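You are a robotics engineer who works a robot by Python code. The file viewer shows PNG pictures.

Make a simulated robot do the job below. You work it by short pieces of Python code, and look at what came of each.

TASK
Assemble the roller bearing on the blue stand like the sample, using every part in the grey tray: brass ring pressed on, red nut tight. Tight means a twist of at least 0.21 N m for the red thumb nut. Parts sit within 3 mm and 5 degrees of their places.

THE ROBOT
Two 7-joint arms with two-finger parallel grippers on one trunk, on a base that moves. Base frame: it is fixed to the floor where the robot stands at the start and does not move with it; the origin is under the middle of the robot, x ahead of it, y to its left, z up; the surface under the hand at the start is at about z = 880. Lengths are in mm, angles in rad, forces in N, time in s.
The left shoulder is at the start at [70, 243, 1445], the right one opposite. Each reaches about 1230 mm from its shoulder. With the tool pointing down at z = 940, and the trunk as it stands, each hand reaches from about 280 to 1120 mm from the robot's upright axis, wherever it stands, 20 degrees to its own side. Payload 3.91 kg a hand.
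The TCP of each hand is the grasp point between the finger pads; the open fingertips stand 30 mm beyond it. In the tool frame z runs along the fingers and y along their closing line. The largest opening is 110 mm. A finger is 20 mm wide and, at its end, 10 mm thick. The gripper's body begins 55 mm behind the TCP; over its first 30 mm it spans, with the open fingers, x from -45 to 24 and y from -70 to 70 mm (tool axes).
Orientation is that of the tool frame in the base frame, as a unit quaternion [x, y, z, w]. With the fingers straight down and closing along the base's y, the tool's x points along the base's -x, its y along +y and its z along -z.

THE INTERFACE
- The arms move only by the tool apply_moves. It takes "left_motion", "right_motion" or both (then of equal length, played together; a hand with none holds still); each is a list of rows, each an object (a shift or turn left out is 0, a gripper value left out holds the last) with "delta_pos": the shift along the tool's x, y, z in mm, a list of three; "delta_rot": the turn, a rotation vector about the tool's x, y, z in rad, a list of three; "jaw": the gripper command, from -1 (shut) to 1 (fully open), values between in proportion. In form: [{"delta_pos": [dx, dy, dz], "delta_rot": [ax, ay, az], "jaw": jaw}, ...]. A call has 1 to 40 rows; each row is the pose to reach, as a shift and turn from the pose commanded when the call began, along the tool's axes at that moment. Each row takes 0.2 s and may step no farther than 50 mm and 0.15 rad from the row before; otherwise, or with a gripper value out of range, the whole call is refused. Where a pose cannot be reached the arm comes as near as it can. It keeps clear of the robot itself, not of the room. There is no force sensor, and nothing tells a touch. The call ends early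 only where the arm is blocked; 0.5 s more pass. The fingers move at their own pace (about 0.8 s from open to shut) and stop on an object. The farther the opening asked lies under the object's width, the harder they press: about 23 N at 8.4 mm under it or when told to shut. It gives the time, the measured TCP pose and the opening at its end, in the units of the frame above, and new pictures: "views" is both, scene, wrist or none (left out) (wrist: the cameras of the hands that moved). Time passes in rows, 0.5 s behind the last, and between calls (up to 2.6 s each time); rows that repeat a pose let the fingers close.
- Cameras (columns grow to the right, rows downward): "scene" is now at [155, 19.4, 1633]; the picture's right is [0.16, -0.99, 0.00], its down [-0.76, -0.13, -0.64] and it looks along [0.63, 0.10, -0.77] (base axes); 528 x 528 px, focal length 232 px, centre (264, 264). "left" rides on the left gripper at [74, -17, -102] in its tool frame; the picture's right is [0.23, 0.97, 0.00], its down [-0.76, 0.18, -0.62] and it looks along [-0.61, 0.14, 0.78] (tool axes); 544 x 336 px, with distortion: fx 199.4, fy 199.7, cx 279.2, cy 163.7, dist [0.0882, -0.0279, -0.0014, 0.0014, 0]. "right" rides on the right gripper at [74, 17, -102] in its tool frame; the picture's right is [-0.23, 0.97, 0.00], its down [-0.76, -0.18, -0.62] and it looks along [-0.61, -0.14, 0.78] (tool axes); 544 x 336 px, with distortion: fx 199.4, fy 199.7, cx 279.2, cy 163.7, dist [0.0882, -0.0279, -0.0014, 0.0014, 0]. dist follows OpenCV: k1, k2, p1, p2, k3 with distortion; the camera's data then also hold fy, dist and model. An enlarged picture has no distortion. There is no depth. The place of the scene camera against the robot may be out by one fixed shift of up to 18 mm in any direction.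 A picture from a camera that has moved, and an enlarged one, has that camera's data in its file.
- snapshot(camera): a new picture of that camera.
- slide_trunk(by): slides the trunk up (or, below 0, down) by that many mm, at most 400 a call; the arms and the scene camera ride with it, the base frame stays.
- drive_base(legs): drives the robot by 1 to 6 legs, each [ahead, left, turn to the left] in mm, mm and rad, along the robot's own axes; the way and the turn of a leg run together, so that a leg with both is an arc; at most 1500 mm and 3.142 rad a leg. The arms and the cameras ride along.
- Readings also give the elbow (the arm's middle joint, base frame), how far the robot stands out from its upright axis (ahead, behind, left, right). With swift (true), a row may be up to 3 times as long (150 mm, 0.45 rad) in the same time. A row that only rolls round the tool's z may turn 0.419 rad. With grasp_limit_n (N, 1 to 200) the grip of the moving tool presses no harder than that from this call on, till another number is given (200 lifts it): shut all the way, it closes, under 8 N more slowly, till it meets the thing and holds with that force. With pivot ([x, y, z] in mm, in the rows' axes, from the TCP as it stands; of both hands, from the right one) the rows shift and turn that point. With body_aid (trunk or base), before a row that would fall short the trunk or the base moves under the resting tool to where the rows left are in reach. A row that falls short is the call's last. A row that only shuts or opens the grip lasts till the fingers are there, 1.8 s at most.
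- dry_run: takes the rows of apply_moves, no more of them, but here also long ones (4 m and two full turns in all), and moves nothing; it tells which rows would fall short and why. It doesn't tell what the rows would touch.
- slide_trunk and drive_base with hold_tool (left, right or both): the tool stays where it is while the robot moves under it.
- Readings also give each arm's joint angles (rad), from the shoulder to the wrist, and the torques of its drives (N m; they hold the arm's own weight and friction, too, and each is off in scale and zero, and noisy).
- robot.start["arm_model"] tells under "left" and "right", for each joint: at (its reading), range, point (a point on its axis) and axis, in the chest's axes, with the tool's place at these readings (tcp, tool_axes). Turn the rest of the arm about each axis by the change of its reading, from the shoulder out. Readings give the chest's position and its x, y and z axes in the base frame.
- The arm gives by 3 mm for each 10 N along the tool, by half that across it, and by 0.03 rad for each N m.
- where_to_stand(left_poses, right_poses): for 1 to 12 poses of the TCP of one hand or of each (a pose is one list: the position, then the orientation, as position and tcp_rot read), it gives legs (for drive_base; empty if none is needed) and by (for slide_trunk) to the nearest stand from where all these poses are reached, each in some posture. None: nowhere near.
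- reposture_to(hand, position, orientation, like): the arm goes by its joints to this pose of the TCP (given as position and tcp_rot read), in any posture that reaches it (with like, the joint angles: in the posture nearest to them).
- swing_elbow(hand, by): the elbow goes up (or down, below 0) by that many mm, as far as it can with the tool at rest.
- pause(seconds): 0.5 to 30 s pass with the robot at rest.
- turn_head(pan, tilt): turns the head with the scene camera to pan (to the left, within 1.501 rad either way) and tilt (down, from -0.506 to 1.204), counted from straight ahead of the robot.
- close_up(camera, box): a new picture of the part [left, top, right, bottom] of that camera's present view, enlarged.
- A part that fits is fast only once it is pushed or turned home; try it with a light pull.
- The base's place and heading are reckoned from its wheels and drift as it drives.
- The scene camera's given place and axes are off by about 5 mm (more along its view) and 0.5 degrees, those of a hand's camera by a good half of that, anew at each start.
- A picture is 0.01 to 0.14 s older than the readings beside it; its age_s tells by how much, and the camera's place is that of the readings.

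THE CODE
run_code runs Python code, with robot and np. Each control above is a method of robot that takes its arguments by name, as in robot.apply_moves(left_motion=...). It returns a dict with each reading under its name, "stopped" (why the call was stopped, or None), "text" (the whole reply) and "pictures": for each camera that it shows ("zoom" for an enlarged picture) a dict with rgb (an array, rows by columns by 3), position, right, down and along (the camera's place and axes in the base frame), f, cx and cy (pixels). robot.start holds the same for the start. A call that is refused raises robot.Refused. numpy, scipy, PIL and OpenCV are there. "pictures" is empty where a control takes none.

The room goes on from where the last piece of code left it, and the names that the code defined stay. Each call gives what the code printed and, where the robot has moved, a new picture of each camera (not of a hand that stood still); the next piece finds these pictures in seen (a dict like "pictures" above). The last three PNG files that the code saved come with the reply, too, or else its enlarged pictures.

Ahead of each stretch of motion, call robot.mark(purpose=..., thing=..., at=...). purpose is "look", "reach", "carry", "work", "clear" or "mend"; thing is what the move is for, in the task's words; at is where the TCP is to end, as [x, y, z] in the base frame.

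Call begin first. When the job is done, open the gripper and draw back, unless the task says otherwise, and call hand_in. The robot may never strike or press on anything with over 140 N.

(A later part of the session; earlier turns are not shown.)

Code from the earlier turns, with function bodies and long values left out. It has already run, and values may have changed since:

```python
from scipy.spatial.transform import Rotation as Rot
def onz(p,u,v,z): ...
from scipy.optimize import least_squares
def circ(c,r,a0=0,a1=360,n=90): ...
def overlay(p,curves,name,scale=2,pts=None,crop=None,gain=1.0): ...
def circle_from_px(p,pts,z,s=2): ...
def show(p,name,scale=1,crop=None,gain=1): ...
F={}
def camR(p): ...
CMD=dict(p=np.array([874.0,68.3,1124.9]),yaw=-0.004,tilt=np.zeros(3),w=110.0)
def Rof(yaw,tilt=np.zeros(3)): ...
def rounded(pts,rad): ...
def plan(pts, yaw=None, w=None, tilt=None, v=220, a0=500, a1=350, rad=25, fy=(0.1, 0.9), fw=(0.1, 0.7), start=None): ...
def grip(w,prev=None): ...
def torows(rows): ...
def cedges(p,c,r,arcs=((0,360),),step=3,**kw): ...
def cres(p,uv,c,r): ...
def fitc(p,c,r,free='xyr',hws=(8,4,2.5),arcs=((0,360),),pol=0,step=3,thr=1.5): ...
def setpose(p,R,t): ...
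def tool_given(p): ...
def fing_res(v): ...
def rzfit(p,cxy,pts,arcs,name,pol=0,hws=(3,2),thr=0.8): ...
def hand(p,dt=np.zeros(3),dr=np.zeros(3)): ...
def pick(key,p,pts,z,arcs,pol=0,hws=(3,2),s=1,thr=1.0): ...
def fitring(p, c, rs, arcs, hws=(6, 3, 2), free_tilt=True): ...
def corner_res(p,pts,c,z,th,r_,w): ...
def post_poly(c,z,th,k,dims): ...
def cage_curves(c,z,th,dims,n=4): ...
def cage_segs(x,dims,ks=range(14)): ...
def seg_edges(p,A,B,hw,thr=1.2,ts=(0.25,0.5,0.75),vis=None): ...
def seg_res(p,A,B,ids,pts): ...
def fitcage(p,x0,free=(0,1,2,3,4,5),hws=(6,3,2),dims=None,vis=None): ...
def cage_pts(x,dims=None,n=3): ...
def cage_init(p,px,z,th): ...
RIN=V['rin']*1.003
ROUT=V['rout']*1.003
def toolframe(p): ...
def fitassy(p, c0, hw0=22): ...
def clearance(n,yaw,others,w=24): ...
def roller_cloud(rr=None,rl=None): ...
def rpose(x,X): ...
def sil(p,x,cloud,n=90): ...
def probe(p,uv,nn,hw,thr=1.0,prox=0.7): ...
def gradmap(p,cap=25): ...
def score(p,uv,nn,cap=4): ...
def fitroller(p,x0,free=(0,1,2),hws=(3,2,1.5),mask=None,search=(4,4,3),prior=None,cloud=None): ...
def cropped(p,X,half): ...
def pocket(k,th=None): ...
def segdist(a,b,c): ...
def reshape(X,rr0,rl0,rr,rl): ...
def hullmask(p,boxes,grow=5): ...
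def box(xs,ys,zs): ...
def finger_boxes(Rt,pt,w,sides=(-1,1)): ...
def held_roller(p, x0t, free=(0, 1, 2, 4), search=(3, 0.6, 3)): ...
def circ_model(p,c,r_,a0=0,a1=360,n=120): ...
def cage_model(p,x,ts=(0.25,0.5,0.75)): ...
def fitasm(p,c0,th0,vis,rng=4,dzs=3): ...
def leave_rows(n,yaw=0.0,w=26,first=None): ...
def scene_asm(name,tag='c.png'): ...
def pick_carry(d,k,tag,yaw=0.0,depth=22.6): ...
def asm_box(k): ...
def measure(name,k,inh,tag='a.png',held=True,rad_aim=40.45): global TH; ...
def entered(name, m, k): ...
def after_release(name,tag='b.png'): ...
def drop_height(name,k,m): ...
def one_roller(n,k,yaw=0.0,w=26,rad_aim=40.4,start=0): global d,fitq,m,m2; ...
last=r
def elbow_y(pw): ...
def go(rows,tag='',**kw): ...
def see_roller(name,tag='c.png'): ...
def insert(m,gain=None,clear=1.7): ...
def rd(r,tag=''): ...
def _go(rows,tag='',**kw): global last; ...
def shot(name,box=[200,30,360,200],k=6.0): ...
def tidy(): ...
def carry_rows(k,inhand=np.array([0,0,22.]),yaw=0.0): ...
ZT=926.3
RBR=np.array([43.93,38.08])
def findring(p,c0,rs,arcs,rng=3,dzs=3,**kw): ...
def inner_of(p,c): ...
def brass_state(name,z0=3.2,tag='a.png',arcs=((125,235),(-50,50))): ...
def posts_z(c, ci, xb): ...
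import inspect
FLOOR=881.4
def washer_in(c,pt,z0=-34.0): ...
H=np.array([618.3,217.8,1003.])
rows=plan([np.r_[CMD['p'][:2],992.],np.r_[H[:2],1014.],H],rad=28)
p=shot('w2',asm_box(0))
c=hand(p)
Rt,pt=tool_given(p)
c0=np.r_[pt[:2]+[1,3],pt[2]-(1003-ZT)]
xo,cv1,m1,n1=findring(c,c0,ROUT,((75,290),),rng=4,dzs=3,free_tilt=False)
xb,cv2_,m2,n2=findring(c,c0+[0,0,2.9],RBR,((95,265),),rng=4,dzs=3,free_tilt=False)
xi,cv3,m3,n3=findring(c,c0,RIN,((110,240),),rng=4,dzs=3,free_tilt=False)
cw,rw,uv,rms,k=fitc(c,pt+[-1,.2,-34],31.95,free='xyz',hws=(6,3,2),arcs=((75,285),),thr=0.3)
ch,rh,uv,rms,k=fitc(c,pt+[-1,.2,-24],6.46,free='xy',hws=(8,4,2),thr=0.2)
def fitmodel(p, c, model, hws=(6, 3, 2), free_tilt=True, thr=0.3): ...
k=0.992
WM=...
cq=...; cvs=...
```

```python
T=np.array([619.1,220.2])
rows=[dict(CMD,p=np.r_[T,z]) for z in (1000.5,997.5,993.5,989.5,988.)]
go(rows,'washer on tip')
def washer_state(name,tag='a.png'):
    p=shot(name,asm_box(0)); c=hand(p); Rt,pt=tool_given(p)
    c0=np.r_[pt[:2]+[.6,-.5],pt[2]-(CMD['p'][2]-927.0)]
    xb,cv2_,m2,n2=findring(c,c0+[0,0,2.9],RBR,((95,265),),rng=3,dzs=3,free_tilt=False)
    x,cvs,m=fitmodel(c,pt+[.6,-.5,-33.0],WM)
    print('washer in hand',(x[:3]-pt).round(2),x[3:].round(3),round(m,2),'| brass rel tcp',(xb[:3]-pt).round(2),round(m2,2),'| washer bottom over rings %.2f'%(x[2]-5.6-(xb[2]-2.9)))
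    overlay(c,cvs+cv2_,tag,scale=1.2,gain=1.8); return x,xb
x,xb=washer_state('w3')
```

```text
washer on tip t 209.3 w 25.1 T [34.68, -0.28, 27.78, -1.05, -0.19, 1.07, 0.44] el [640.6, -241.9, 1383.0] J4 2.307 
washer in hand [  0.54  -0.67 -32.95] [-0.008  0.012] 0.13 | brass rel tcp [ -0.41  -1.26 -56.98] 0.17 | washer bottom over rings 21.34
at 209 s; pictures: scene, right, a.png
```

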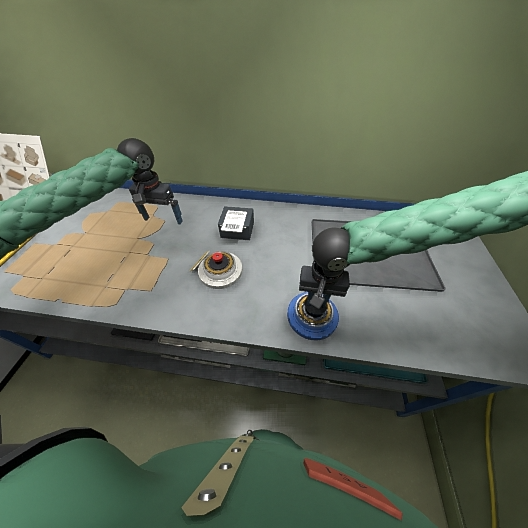

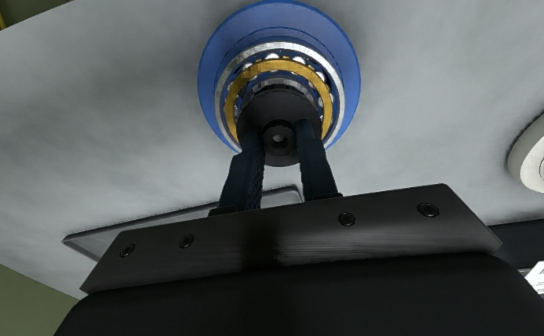

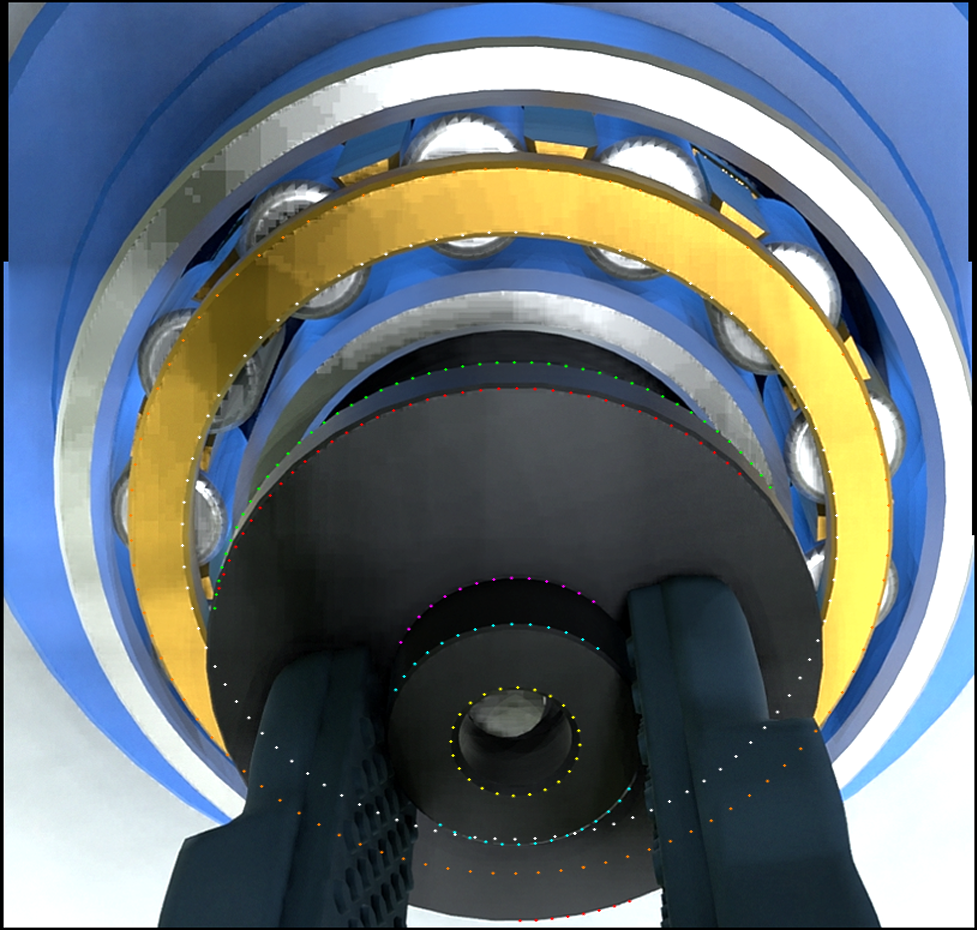

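```python
T=np.array([618.4,219.8])
rows=[dict(CMD,p=np.r_[T,z]) for z in (984.,977.,971.,967.5,966.2,966.2)]
go(rows,'washer down')
x,xb=washer_state('w4')
```

```text
washer down t 210.6 w 25.1 T [32.87, -0.46, 25.07, -1.28, 0.56, 1.51, 0.37] el [640.9, -239.8, 1372.7] J4 2.295 
washer in hand [  0.63  -0.67 -32.84] [-0.009  0.007] 0.31 | brass rel tcp [  0.07  -1.25 -38.03] 0.18 | washer bottom over rings 2.50
at 211 s; pictures: scene, right, a.png
```

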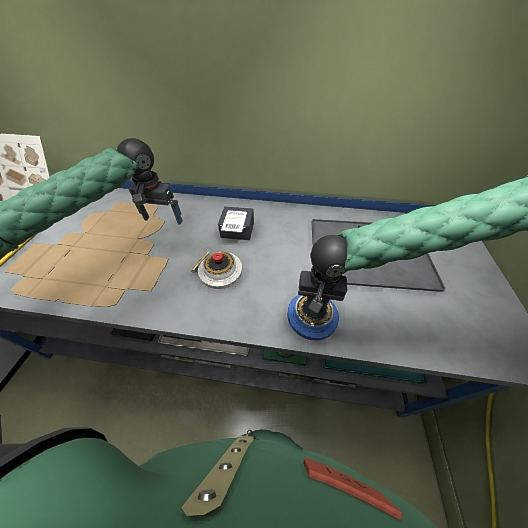

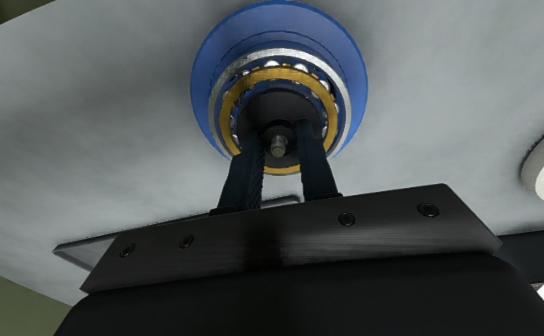

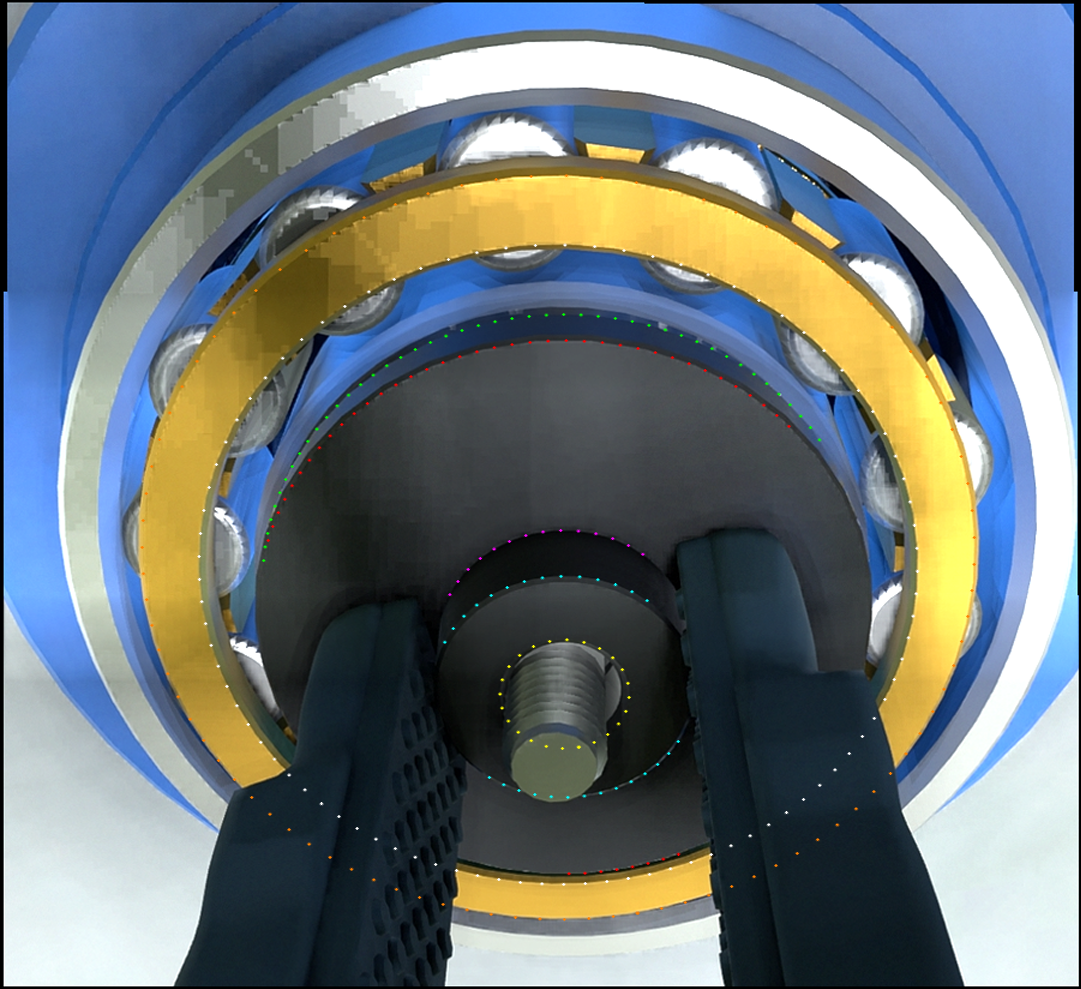

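```python
robot.mark(purpose="clear",thing="black washer",at=[618.4,219.8,975.])
rows=grip(50); rows+=[dict(rows[-1],p=np.r_[T,970.]),dict(rows[-1],p=np.r_[T,975.])]
go(rows,'let go')
p=shot('w5',asm_box(0)); c=hand(p); Rt,pt=tool_given(p)
c0=np.r_[pt[:2]+[.3,-1],pt[2]-(CMD['p'][2]-928.0)]
xb,cvb,m2,n2=findring(c,c0+[0,0,2.9],RBR,((115,245),(-35,35)),rng=3,dzs=3,free_tilt=False)
WM2=[(31.97*.992,0,((115,245),(-35,35))),(13.13*.992,9.64*.992,((0,360),)),(13.17*.992,0.35,((130,230),))]
best=None
for dz in np.arange(1,6,0.7):
    x,cvs,m=fitmodel(c,xb[:3]+[.3,.2,dz],WM2,hws=(4,2.5,1.5))
    if best is None or m<best[2]: best=(x,cvs,m)
x,cvs,m=best
print('brass rel tcp',(xb[:3]-pt).round(2),m2,'washer top rel brass',(x[:3]-xb[:3]).round(2),x[3:].round(3),m, 'axis cmd',xb[:3]-pt+CMD['p'])
overlay(c,cvs+cvb,'a.png',scale=1.3,gain=1.8)
```

```text
let go t 212.1 w 50.3 T [34.13, -0.4, 24.45, -0.62, -0.11, -0.05, 0.45] el [636.2, -240.5, 1375.1] J4 2.297 
brass rel tcp [ -0.72  -2.56 -45.8 ] 0.17913683809435113 washer top rel brass [ 0.66 -0.14  2.21] [ 0.004 -0.001] 0.1679831836003872 axis cmd [617.684 217.244 929.201]
at 212 s; pictures: scene, right, a.png
```

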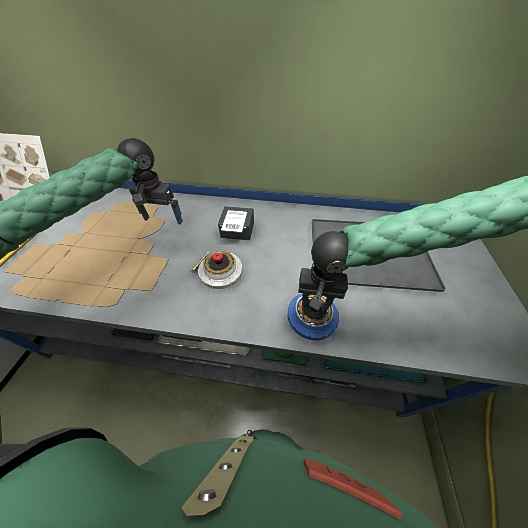

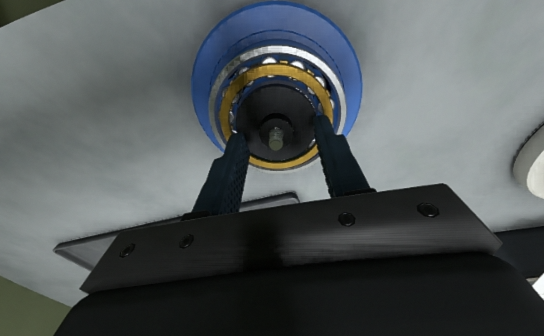

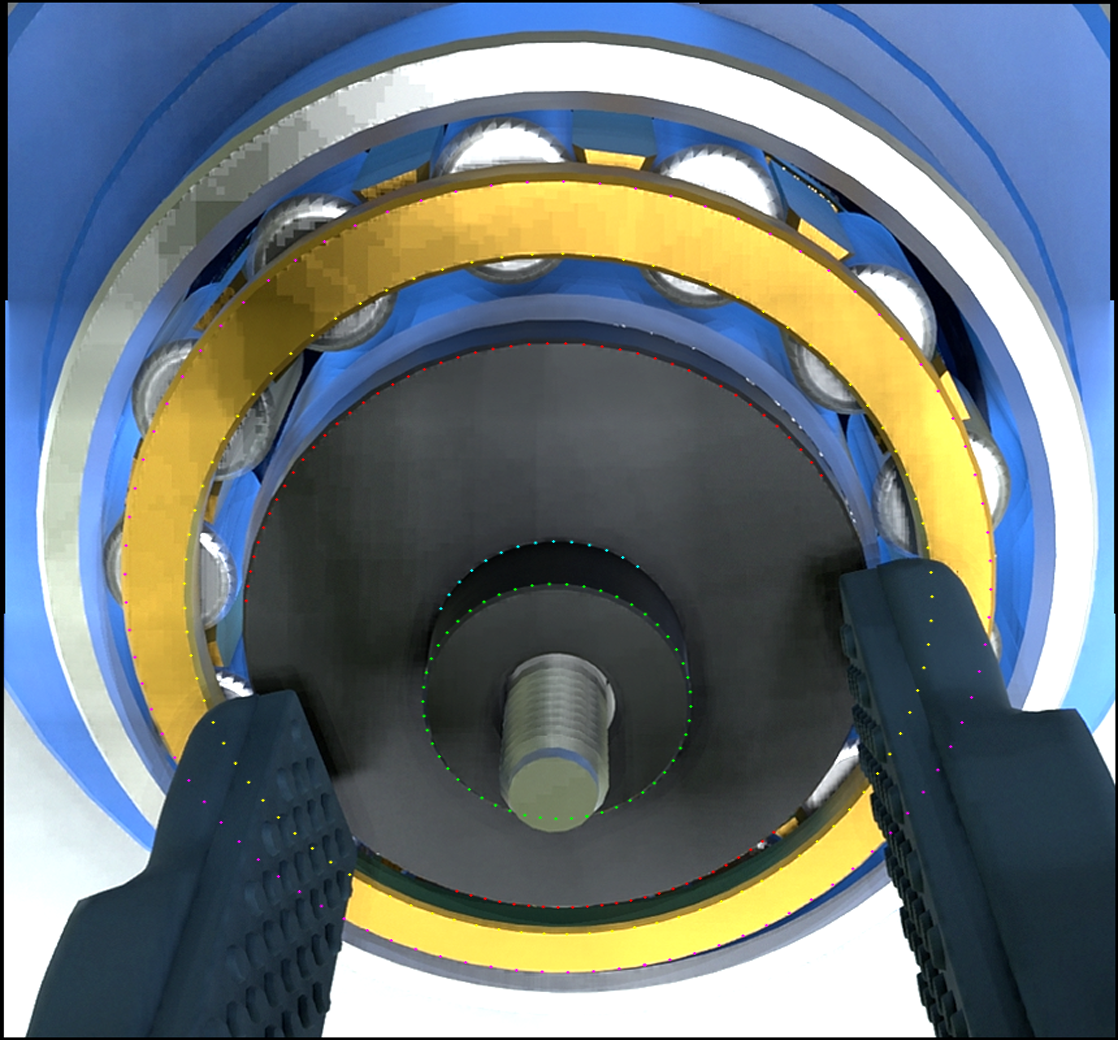

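```python
def plan2(pts,yaw,w=None,rad=25,step=0.147,**kw):
    # like plan, but the turn runs evenly over the whole way
    dy=yaw-CMD['yaw']; n0=len(plan(pts,rad=rad,**kw)); n=max(n0,int(np.ceil(abs(dy)/step))+1)
    P=rounded([CMD['p']]+list(pts),rad); d=np.r_[0,np.cumsum(np.linalg.norm(np.diff(P,axis=0),axis=1))]; L=d[-1]
    s=np.linspace(0,L,600); sm=(s[1:]+s[:-1])/2; vv=np.minimum(220,np.minimum(np.sqrt(1000*sm),np.sqrt(700*(L-sm)))); t=np.r_[0,np.cumsum(np.diff(s)/vv)]
    inc=np.ones(n); inc[0]=inc[-1]=0.5; g=np.cumsum(inc)/inc.sum()
    return [dict(p=np.array([np.interp(np.interp((i+1)/n*t[-1],t,s),d,P[:,k]) for k in range(3)]),yaw=CMD['yaw']+g[i]*dy,tilt=CMD['tilt'],w=CMD['w'] if w is None else w) for i in range(n)]
NP=np.array([939.5,-11.])
rows=plan2([np.r_[CMD['p'][:2],1012.],np.r_[NP,995.],np.r_[NP,946.]],np.pi-0.02,rad=22)
print(len(rows),[np.round(r['p']).tolist() for r in rows[:5]])
d=robot.dry_run(right_motion=torows(rows)); print(d['text'][:1200])
q=F['nut0']; show(hand(q),'a.png')
```

```text
23 [[618.0, 220.0, 979.0], [618.0, 220.0, 990.0], [622.0, 217.0, 1006.0], [640.0, 204.0, 1011.0], [661.0, 190.0, 1010.0]]
every row is in reach
at 212 s; pictures: scene, a.png
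```

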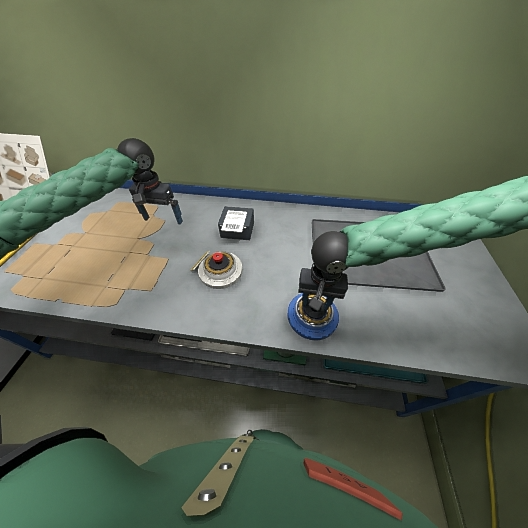

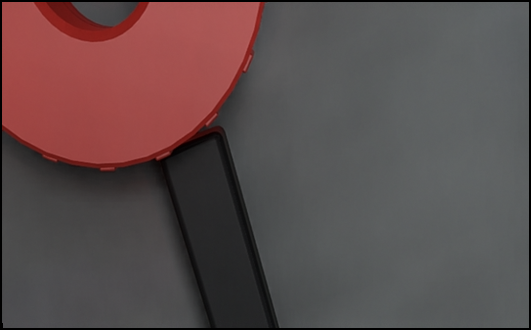

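```python
robot.mark(purpose="reach",thing="red nut",at=[float(NP[0]),float(NP[1]),918.])
go(rows,'to nut')
print(last['right_position'],last['right_joint angles'])
p=shot('n1',[220,40,350,190]); c=hand(p); Rt,pt=tool_given(p); print(pt); show(c,'a.png',gain=1.3)
```

```text
to nut t 217.3 w 50.3 T [41.86, 0.33, 28.21, -5.03, -0.05, 0.01, 0.39] el [591.9, -311.2, 1366.1] J4 1.609 
[937.2, -13.0, 947.7] [1.698, 0.759, -2.121, 1.609, 1.644, -1.103, -2.306]
[937.335 -12.358 948.529]
at 217 s; pictures: scene, right, a.png
```

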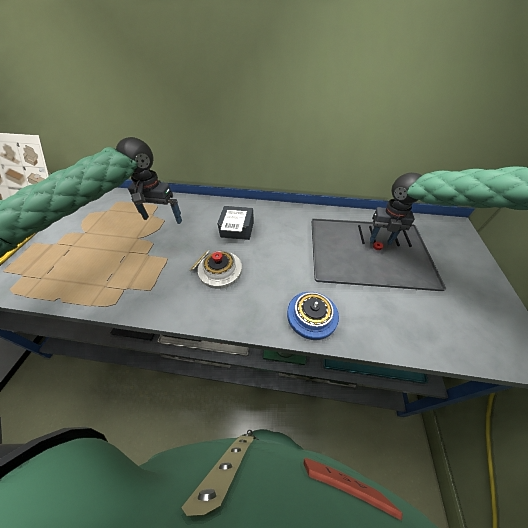

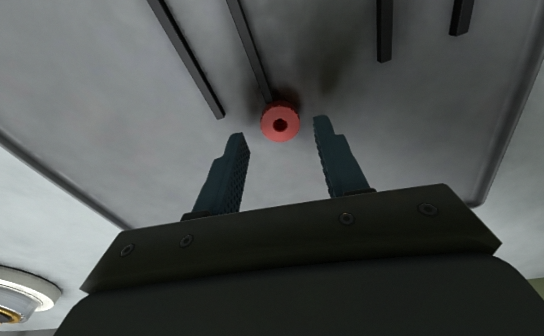

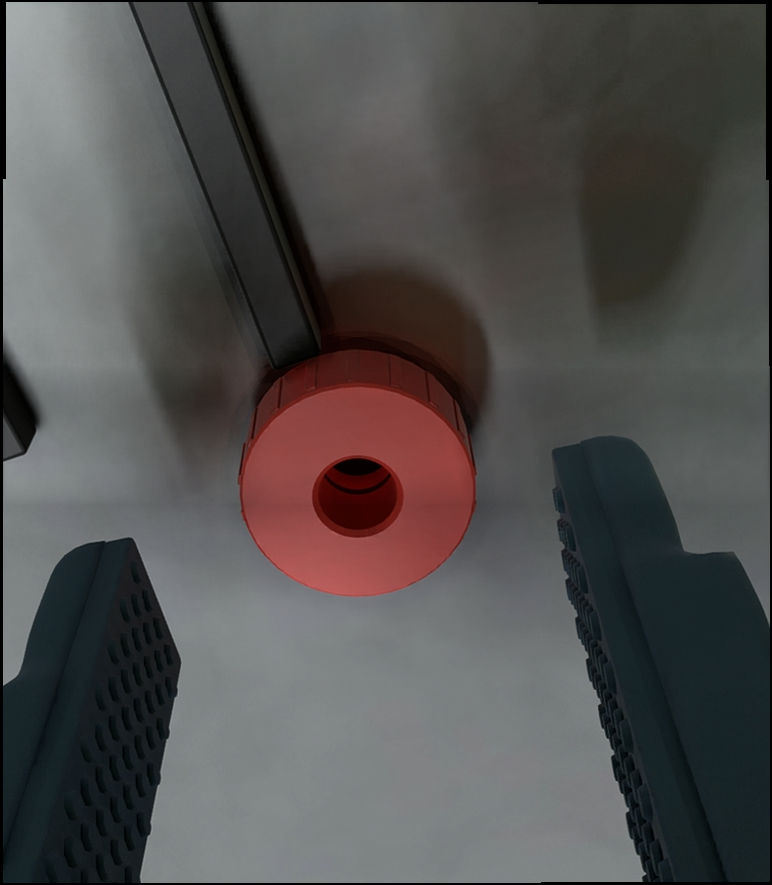

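```python
toppts=[(358,386),(300,403),(258,440),(243,490),(265,553),(358,595),(440,562),(473,490),(455,432),(410,397)]
zf=FLOOR+pt[2]-CMD['p'][2]; print('floor by cmd',zf)
for h in (16,17,18,19,20,21): 
    cc,rr,e=circle_from_px(c,toppts,zf+h,1); print(h,(cc-pt).round(2),round(rr,2),round(e,2))
cc,rr,e=circle_from_px(c,toppts,zf+18,1)
cn,rn,uv,rms,k=fitc(c,cc,rr,hws=(3,2),thr=0.5); print(cn-pt,rn,rms,k)
chh,rhh=rzfit(c,cn[:2],[(358,456),(313,497),(403,497),(358,537)],((0,360),),'hole chamfer',thr=0.4)
ck,rk=rzfit(c,cn[:2],[(358,349),(300,364),(420,368),(275,385),(455,400)],((-50,50),),'knurl foot',thr=0.3)
overlay(c,[circ(cn,rn),circ(chh,rhh,n=20),circ(ck,rk,-60,60,20)],'a.png',scale=3,crop=[600,850,1600,1900],gain=1.8)
```

```text
floor by cmd 883.9286184873922
16 [ -0.62  -0.4  -48.6 ] 15.62 0.23
17 [ -0.11  -0.53 -47.6 ] 15.52 0.23
18 [  0.39  -0.65 -46.6 ] 15.41 0.23
19 [  0.9   -0.77 -45.6 ] 15.3 0.22
20 [  1.4   -0.89 -44.6 ] 15.2 0.22
21 [  1.91  -1.01 -43.6 ] 15.09 0.22
[  0.171  -0.521 -46.6  ] 15.548374854237172 0.3742658949270012 0.9351851851851852
hole chamfer z 901.67 r 6.12 104 0.12
knurl foot z 890.00 r 15.85 32 0.38
at 217 s; pictures: a.png
```

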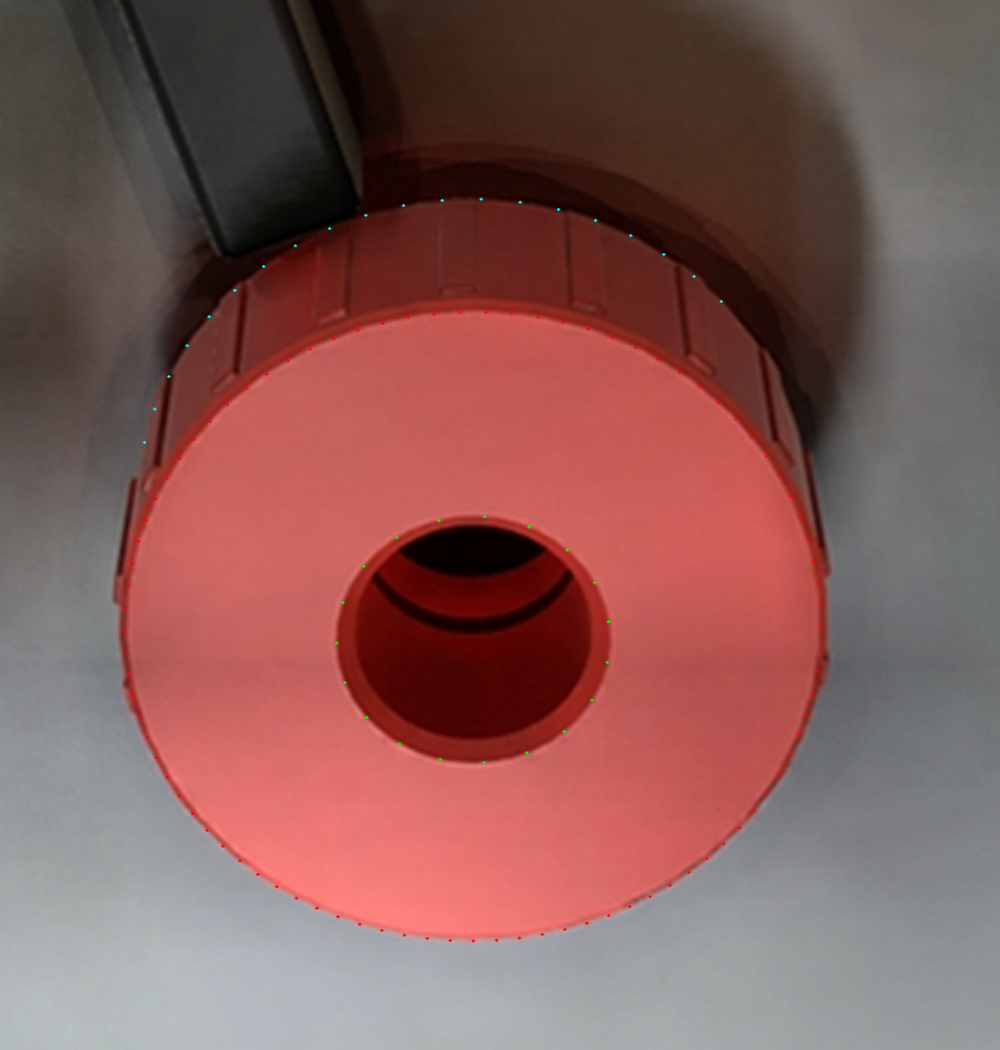

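```python
G=np.array([939.4,-11.7,917.0])
rows=plan([G],v=120); rows+=grip(0,rows)
go(rows,'grip nut')
assert 28<last['right_width']<35
def rel(a0,a1): y=np.degrees(CMD['yaw']); return (a0+y,a1+y)
def nut_model(): return [(15.4,0,(rel(125,235),rel(-45,45))),(6.12,0,((0,360),)),(15.95,-11.7,(rel(140,220),))]
def find_nut(c,g,rng=3,dzs=3):
    x,cv_,m,n=findring(c,g,(15.4,6.12),(rel(125,235),rel(-45,45)),rng=rng,dzs=dzs,free_tilt=False)
    return fitmodel(c,x[:3],nut_model(),hws=(3,2,1.5),thr=0.4)
p=shot('n2',[235,70,330,190]); c=hand(p); Rt,pt=tool_given(p)
x,cvs,m=find_nut(c,pt+[0,0,-18]); print('nut rel',(x[:3]-pt).round(2),'tool',(Rt.T@(x[:3]-pt)).round(2),x[3:].round(3),m,last['right_position'])
overlay(c,cvs,'a.png',scale=1.6,gain=1.5)
```

```text
grip nut t 219.0 w 30.5 T [39.96, 0.05, 29.14, -6.33, -0.33, -0.22, 0.2] el [595.1, -304.6, 1353.1] J4 1.592 
nut rel [ -0.23   0.23 -16.76] tool [-0.39 -0.27 16.75] [-0.012  0.008] 0.23199959175968698 [937.8, -14.5, 917.6]
at 219 s; pictures: scene, right, a.png
```

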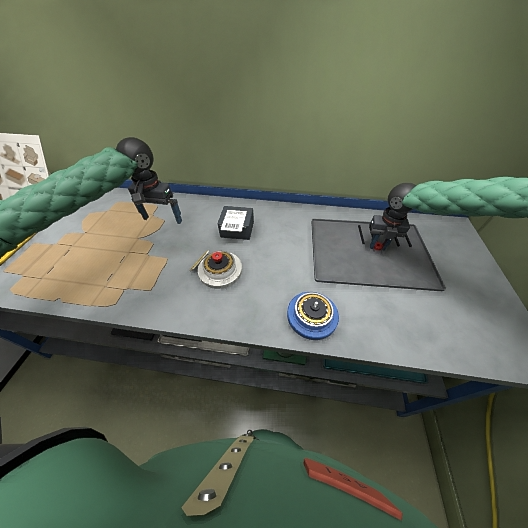

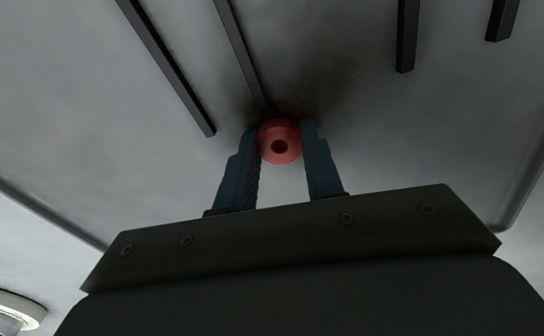

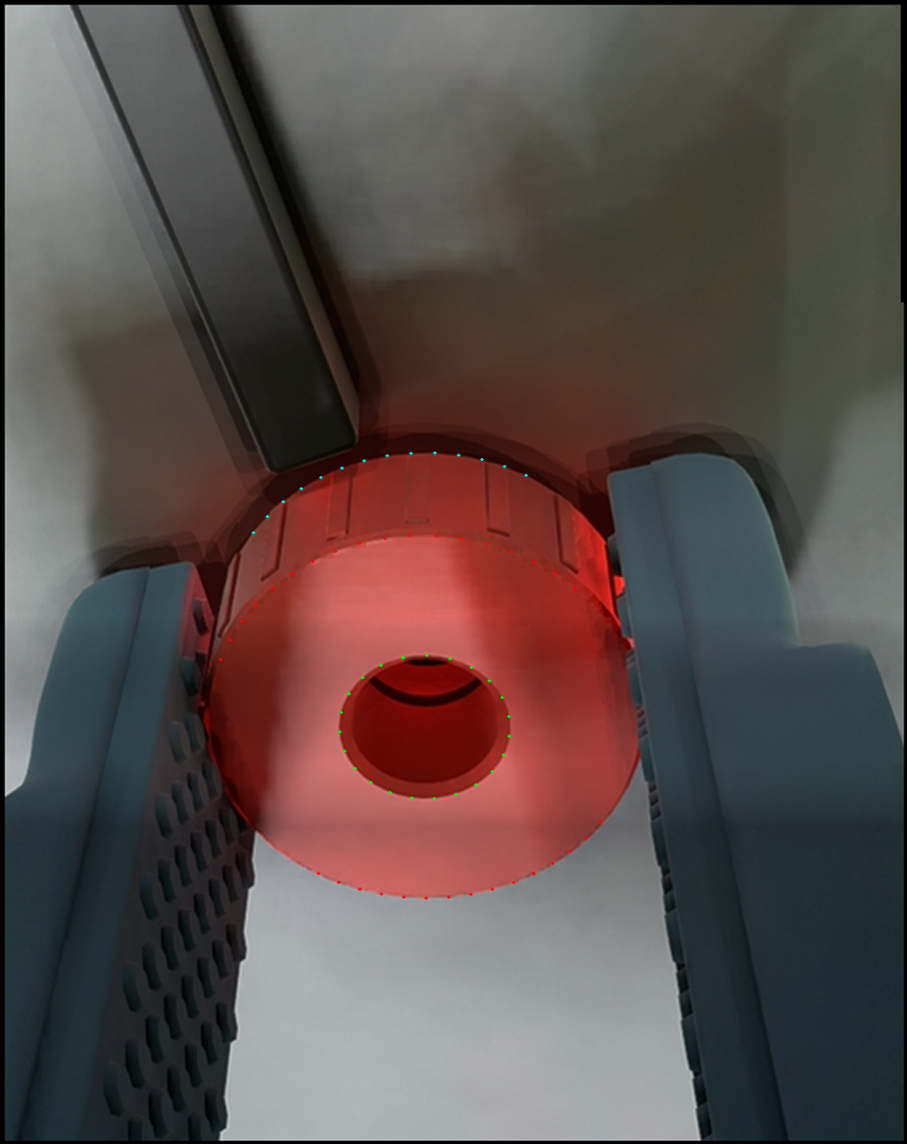

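```python
H=np.array([618.4,218.4,998.])
robot.mark(purpose="carry",thing="red nut",at=[618.4,218.4,991.])
rows=plan2([np.r_[CMD['p'][:2],985.],np.r_[H[:2],1016.],H],4.6,rad=30)
print(len(rows),[np.round(r['p']).tolist() for r in rows])
go(rows,'carry nut')
print(last['right_position'],last['right_joint angles'])
def bearing_at(c,pt,zrel,off=(0,0),rng=4,dzs=3):
    xb,cvb,m2,n2=findring(c,np.r_[pt[:2]+off,pt[2]+zrel+2.9],RBR,(rel(85,275),),rng=rng,dzs=dzs,free_tilt=False)
    return xb[:3]+[0.25,0.15,-2.9],cvb,m2
def nut_state(name,zn=-16.8,tag='a.png',ZR=926.6):
    p=shot(name,asm_box(0)); c=hand(p); Rt,pt=tool_given(p)
    ax,cvb,m2=bearing_at(c,pt,ZR-CMD['p'][2])
    x,cvs,m=find_nut(c,pt+[0,0,zn],rng=2.5,dzs=3)
    print(name,'nut in tool',(Rt.T@(x[:3]-pt)).round(2),'lean',x[3:].round(3),round(m,2),'| axis rel tcp',(ax-pt).round(2),round(m2,2),'| nut rel axis',(x[:3]-ax).round(2))
    overlay(c,cvs+cvb,tag,scale=1.2,gain=1.4); return x,ax,pt,c
x,ax,pt,c=nut_state('n3')
```

```text
14 [[939.0, -12.0, 927.0], [939.0, -12.0, 955.0], [923.0, 0.0, 986.0], [890.0, 24.0, 990.0], [857.0, 48.0, 993.0], [824.0, 71.0, 996.0], [791.0, 95.0, 999.0], [757.0, 119.0, 1003.0], [724.0, 142.0, 1006.0], [691.0, 166.0, 1009.0], [658.0, 190.0, 1012.0], [633.0, 208.0, 1014.0], [619.0, 218.0, 1005.0], [618.0, 218.0, 998.0]]
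carry nut t 222.2 w 30.5 T [34.4, 1.29, 25.17, -2.07, -0.24, 0.16, 0.49] el [637.6, -237.1, 1407.8] J4 2.318 
[617.5, 217.7, 998.1] [1.773, 0.588, -2.117, 2.318, 1.388, -1.145, -2.876]
n3 nut in tool [ 1.47  0.12 14.19] lean [-0.021  0.002] 0.45 | axis rel tcp [ -0.68  -0.94 -71.49] 0.12 | nut rel axis [ 0.93  2.34 57.29]
at 222 s; pictures: scene, right, a.png
```

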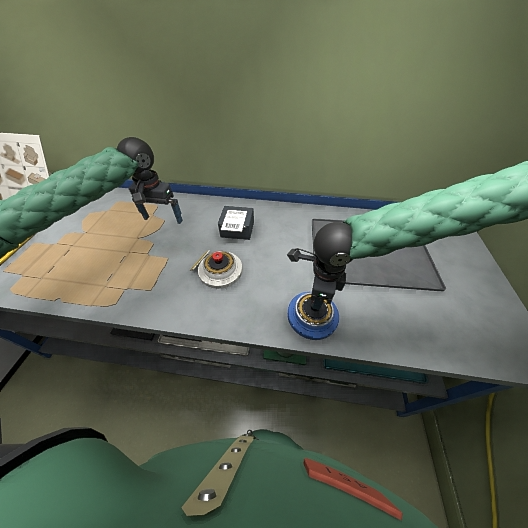

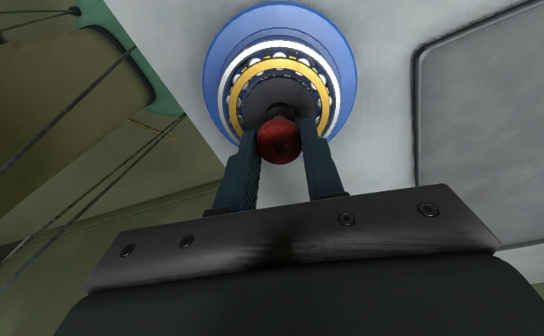

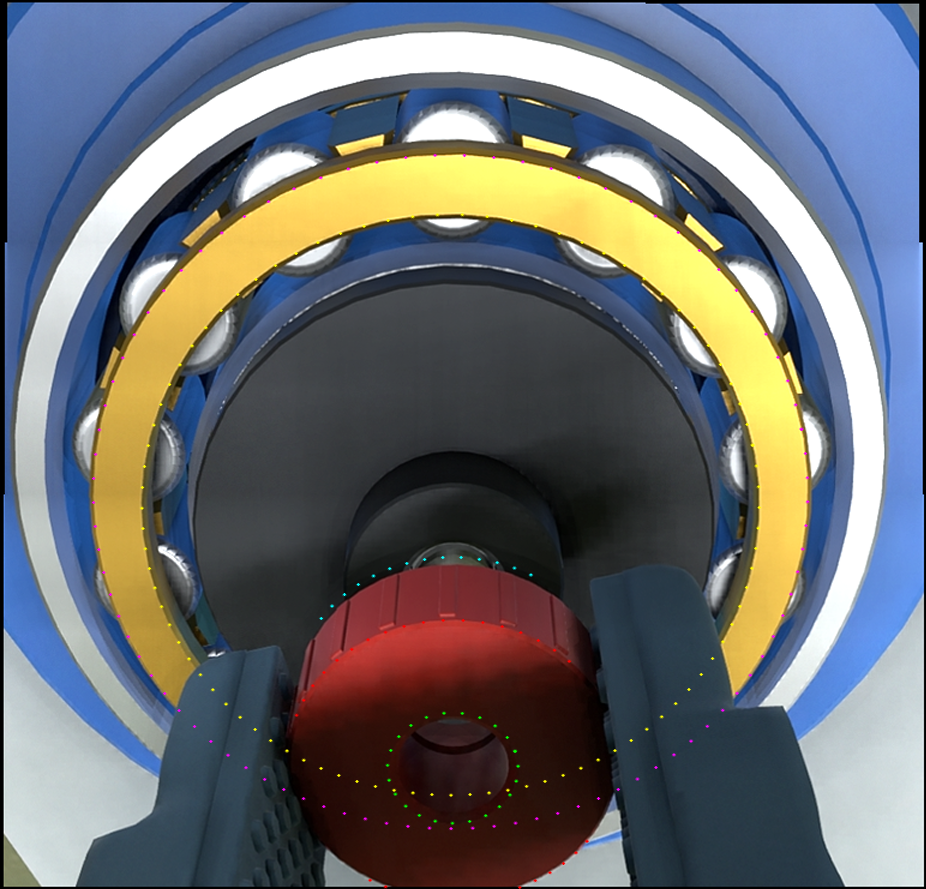

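```python
NT=np.array([-0.39,-0.27,16.75])
Rt,pt=tool_given(F['n3'])
x,cvs,m=fitmodel(c,pt+Rt@NT,nut_model(),hws=(3,2,1.5),thr=0.3)
print('nut in tool',(Rt.T@(x[:3]-pt)).round(2),x[3:].round(3),m,'rel axis',(x[:3]-ax).round(2), Rot.from_matrix(Rt@Rof(CMD['yaw']).as_matrix().T).as_rotvec())
# boss of the washer as a second measure of the axis
xw,cvw,mw=fitmodel(c,ax+[0.2,-0.2,5.1],[(31.97*.992,0,(rel(100,260),)),(13.13*.992,9.64*.992,(rel(120,240),)),(13.17*.992,0.35,(rel(130,230),))],hws=(4,2.5,1.5),free_tilt=False)
print('washer rel axis',(xw[:3]-ax).round(2),mw)
xo,cvo,mo,_=findring(c,ax,ROUT,(rel(70,290),),rng=2,dzs=2,free_tilt=True); print('outer rel axis',(xo[:3]-ax).round(2),xo[3:],mo)
overlay(c,cvs+cvw,'a.png',scale=2,crop=[400,700,1150,1480],gain=2.2)
```

```text
nut in tool [-0.37 -0.3  16.65] [-0.02  -0.007] 0.30456373177233 rel axis [ 0.31  0.55 54.84] [-0.003  0.002 -0.001]
washer rel axis [ 0.05 -0.57  4.86] 0.1275192817157514
outer rel axis [-0.02  0.95 -0.09] [0.002 0.   ] 0.09749747370188568
at 222 s; pictures: a.png
```

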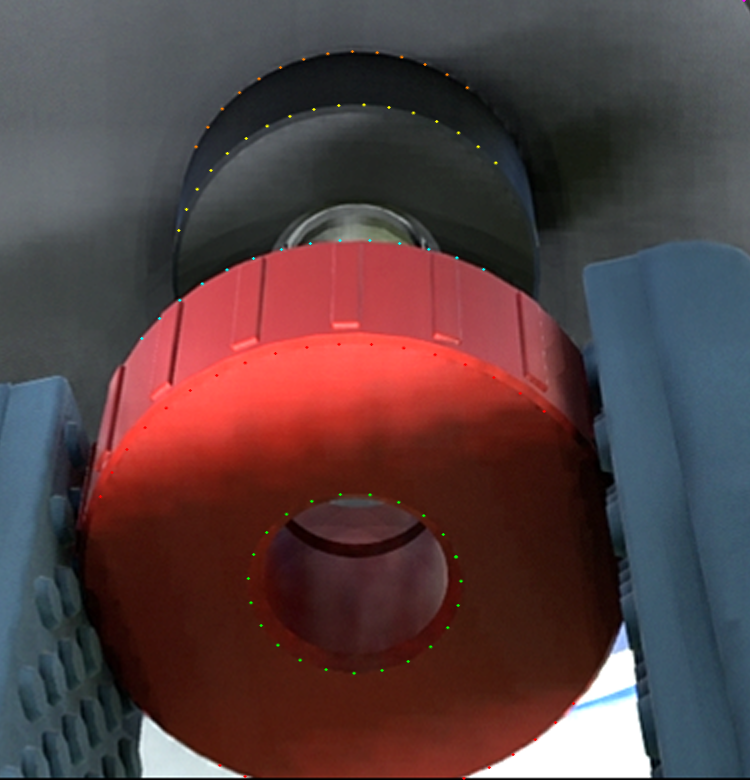

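```python
T=np.array([618.1,217.8])
rows=[dict(CMD,p=np.r_[T,z]) for z in (995.5,993.,991.,989.3)]
go(rows,'nut on tip')
def nut_state(name,nt=None,tag='a.png',ZR=926.6,out=True):
    p=shot(name,asm_box(0)); c=hand(p); Rt,pt=tool_given(p)
    ax,cvb,m2=bearing_at(c,pt,ZR-CMD['p'][2],rng=3,dzs=4)
    x,cvs,m=fitmodel(c,pt+Rt@(NT if nt is None else nt),nut_model(),hws=(4,2.5,1.5),thr=0.3)
    print(name,'nut in tool',(Rt.T@(x[:3]-pt)).round(2),'lean',x[3:].round(3),round(m,2),'| axis rel tcp',(ax-pt).round(2),round(m2,2),'| nut rel axis',(x[:3]-ax).round(2),'| sag %.2f'%(pt[2]-ax[2]-(CMD['p'][2]-ZR)))
    if out: overlay(c,cvs+cvb,tag,scale=1.2,gain=1.6)
    return x,ax,pt,c
x,ax,pt,c=nut_state('n4')
```

```text
nut on tip t 223.2 w 30.5 T [34.76, 1.75, 23.92, -1.91, -0.27, 0.23, 0.42] el [639.9, -232.7, 1399.5] J4 2.311 
n4 nut in tool [-0.37 -0.29 16.68] lean [-0.022 -0.007] 0.24 | axis rel tcp [ -0.25  -1.04 -62.93] 0.11 | nut rel axis [-0.11  0.61 46.25] | sag 0.23
at 223 s; pictures: scene, right, a.png
```

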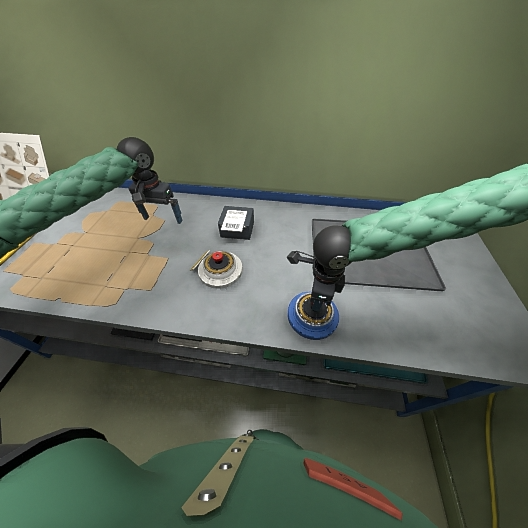

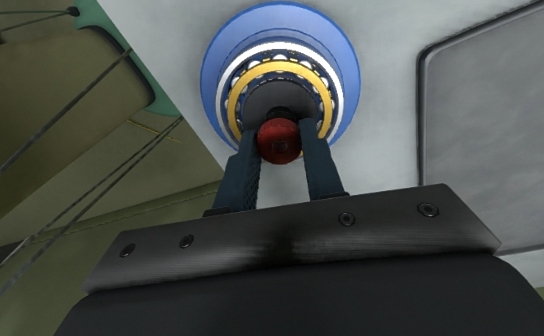

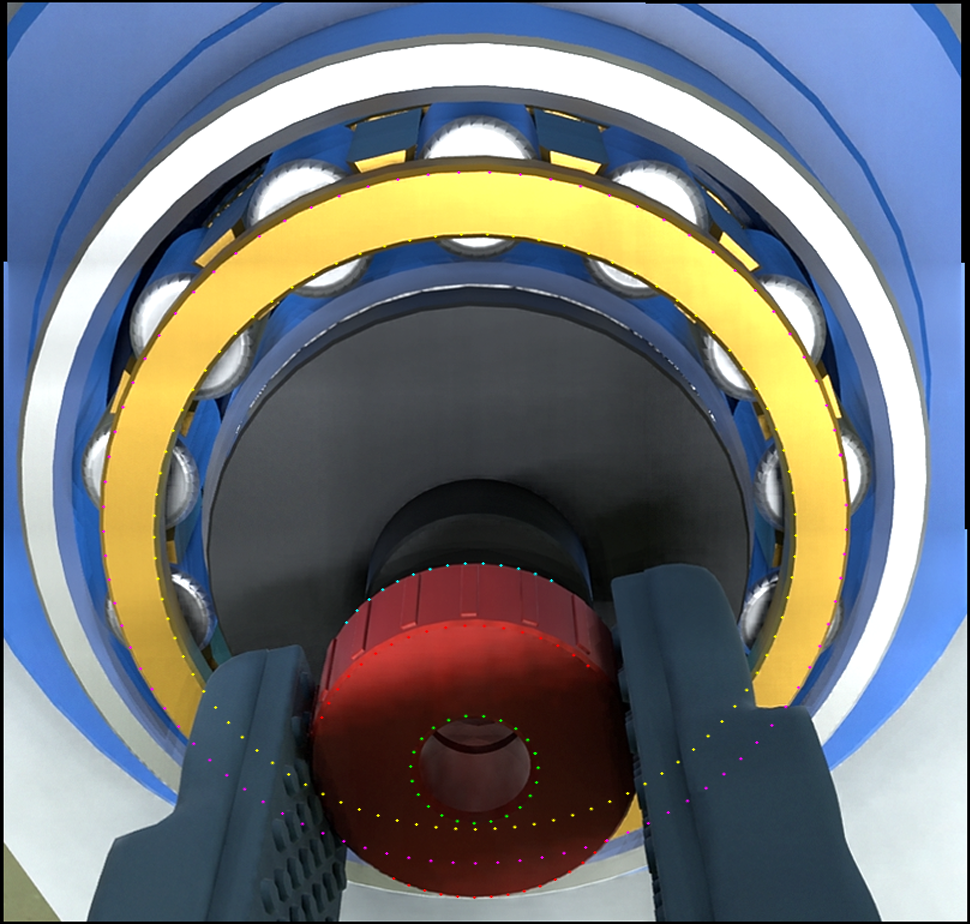

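```python
T=np.array([618.1,217.3])
rows=[dict(CMD,p=np.r_[T,z]) for z in (987.8,986.3,985.)]
go(rows,'nut to thread')
x,ax,pt,c=nut_state('n5')
```

```text
nut to thread t 224.1 w 30.5 T [34.03, 0.65, 24.42, -1.05, -0.05, 0.0, 0.41] el [639.2, -233.5, 1401.6] J4 2.309 
n5 nut in tool [-0.42 -0.27 16.76] lean [-0.019 -0.007] 0.28 | axis rel tcp [ -0.39  -0.27 -58.82] 0.12 | nut rel axis [ 0.02 -0.21 42.06] | sag 0.42
at 224 s; pictures: scene, right, a.png
```

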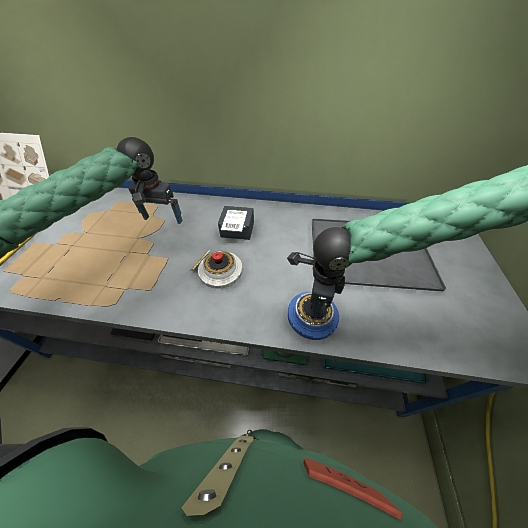

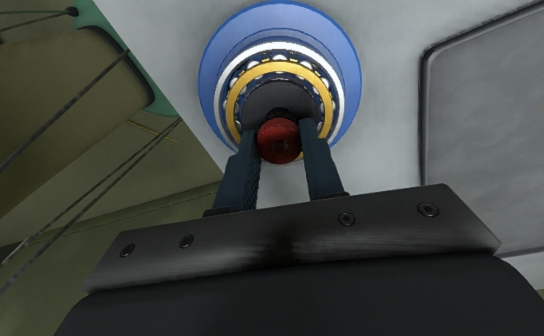

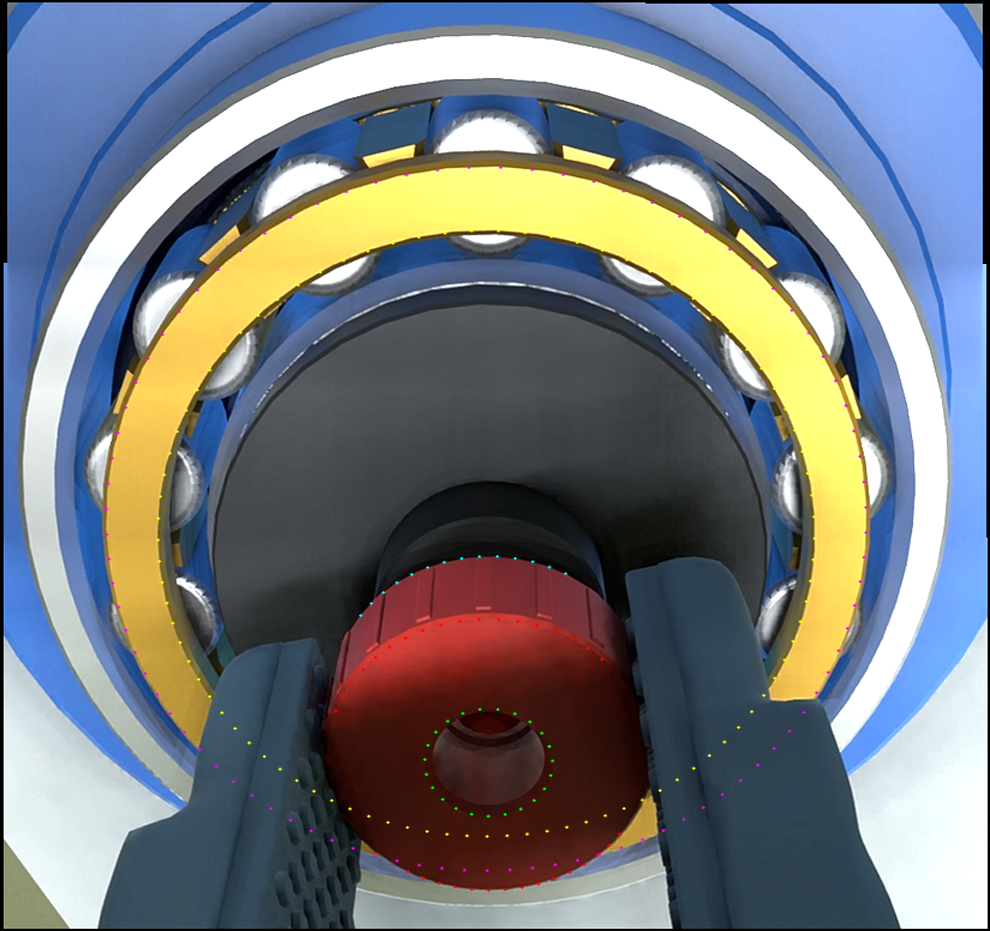

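```python
T=np.array([618.1,217.4])
rows=[dict(CMD,p=np.r_[T,z]) for z in (983.3,981.6,980.)]
go(rows,'nut to thread')
x,ax,pt,c=nut_state('n6')
```

```text
nut to thread t 224.9 w 30.4 T [29.34, -1.18, 22.37, -2.68, -0.29, 1.71, 0.18] el [641.6, -233.1, 1400.1] J4 2.306 
n6 nut in tool [-0.77 -0.26 17.28] lean [-0.014  0.002] 0.24 | axis rel tcp [ -0.55  -0.8  -57.3 ] 0.14 | nut rel axis [ 0.17 -0.02 40.02] | sag 3.90
at 225 s; pictures: scene, a.png
```

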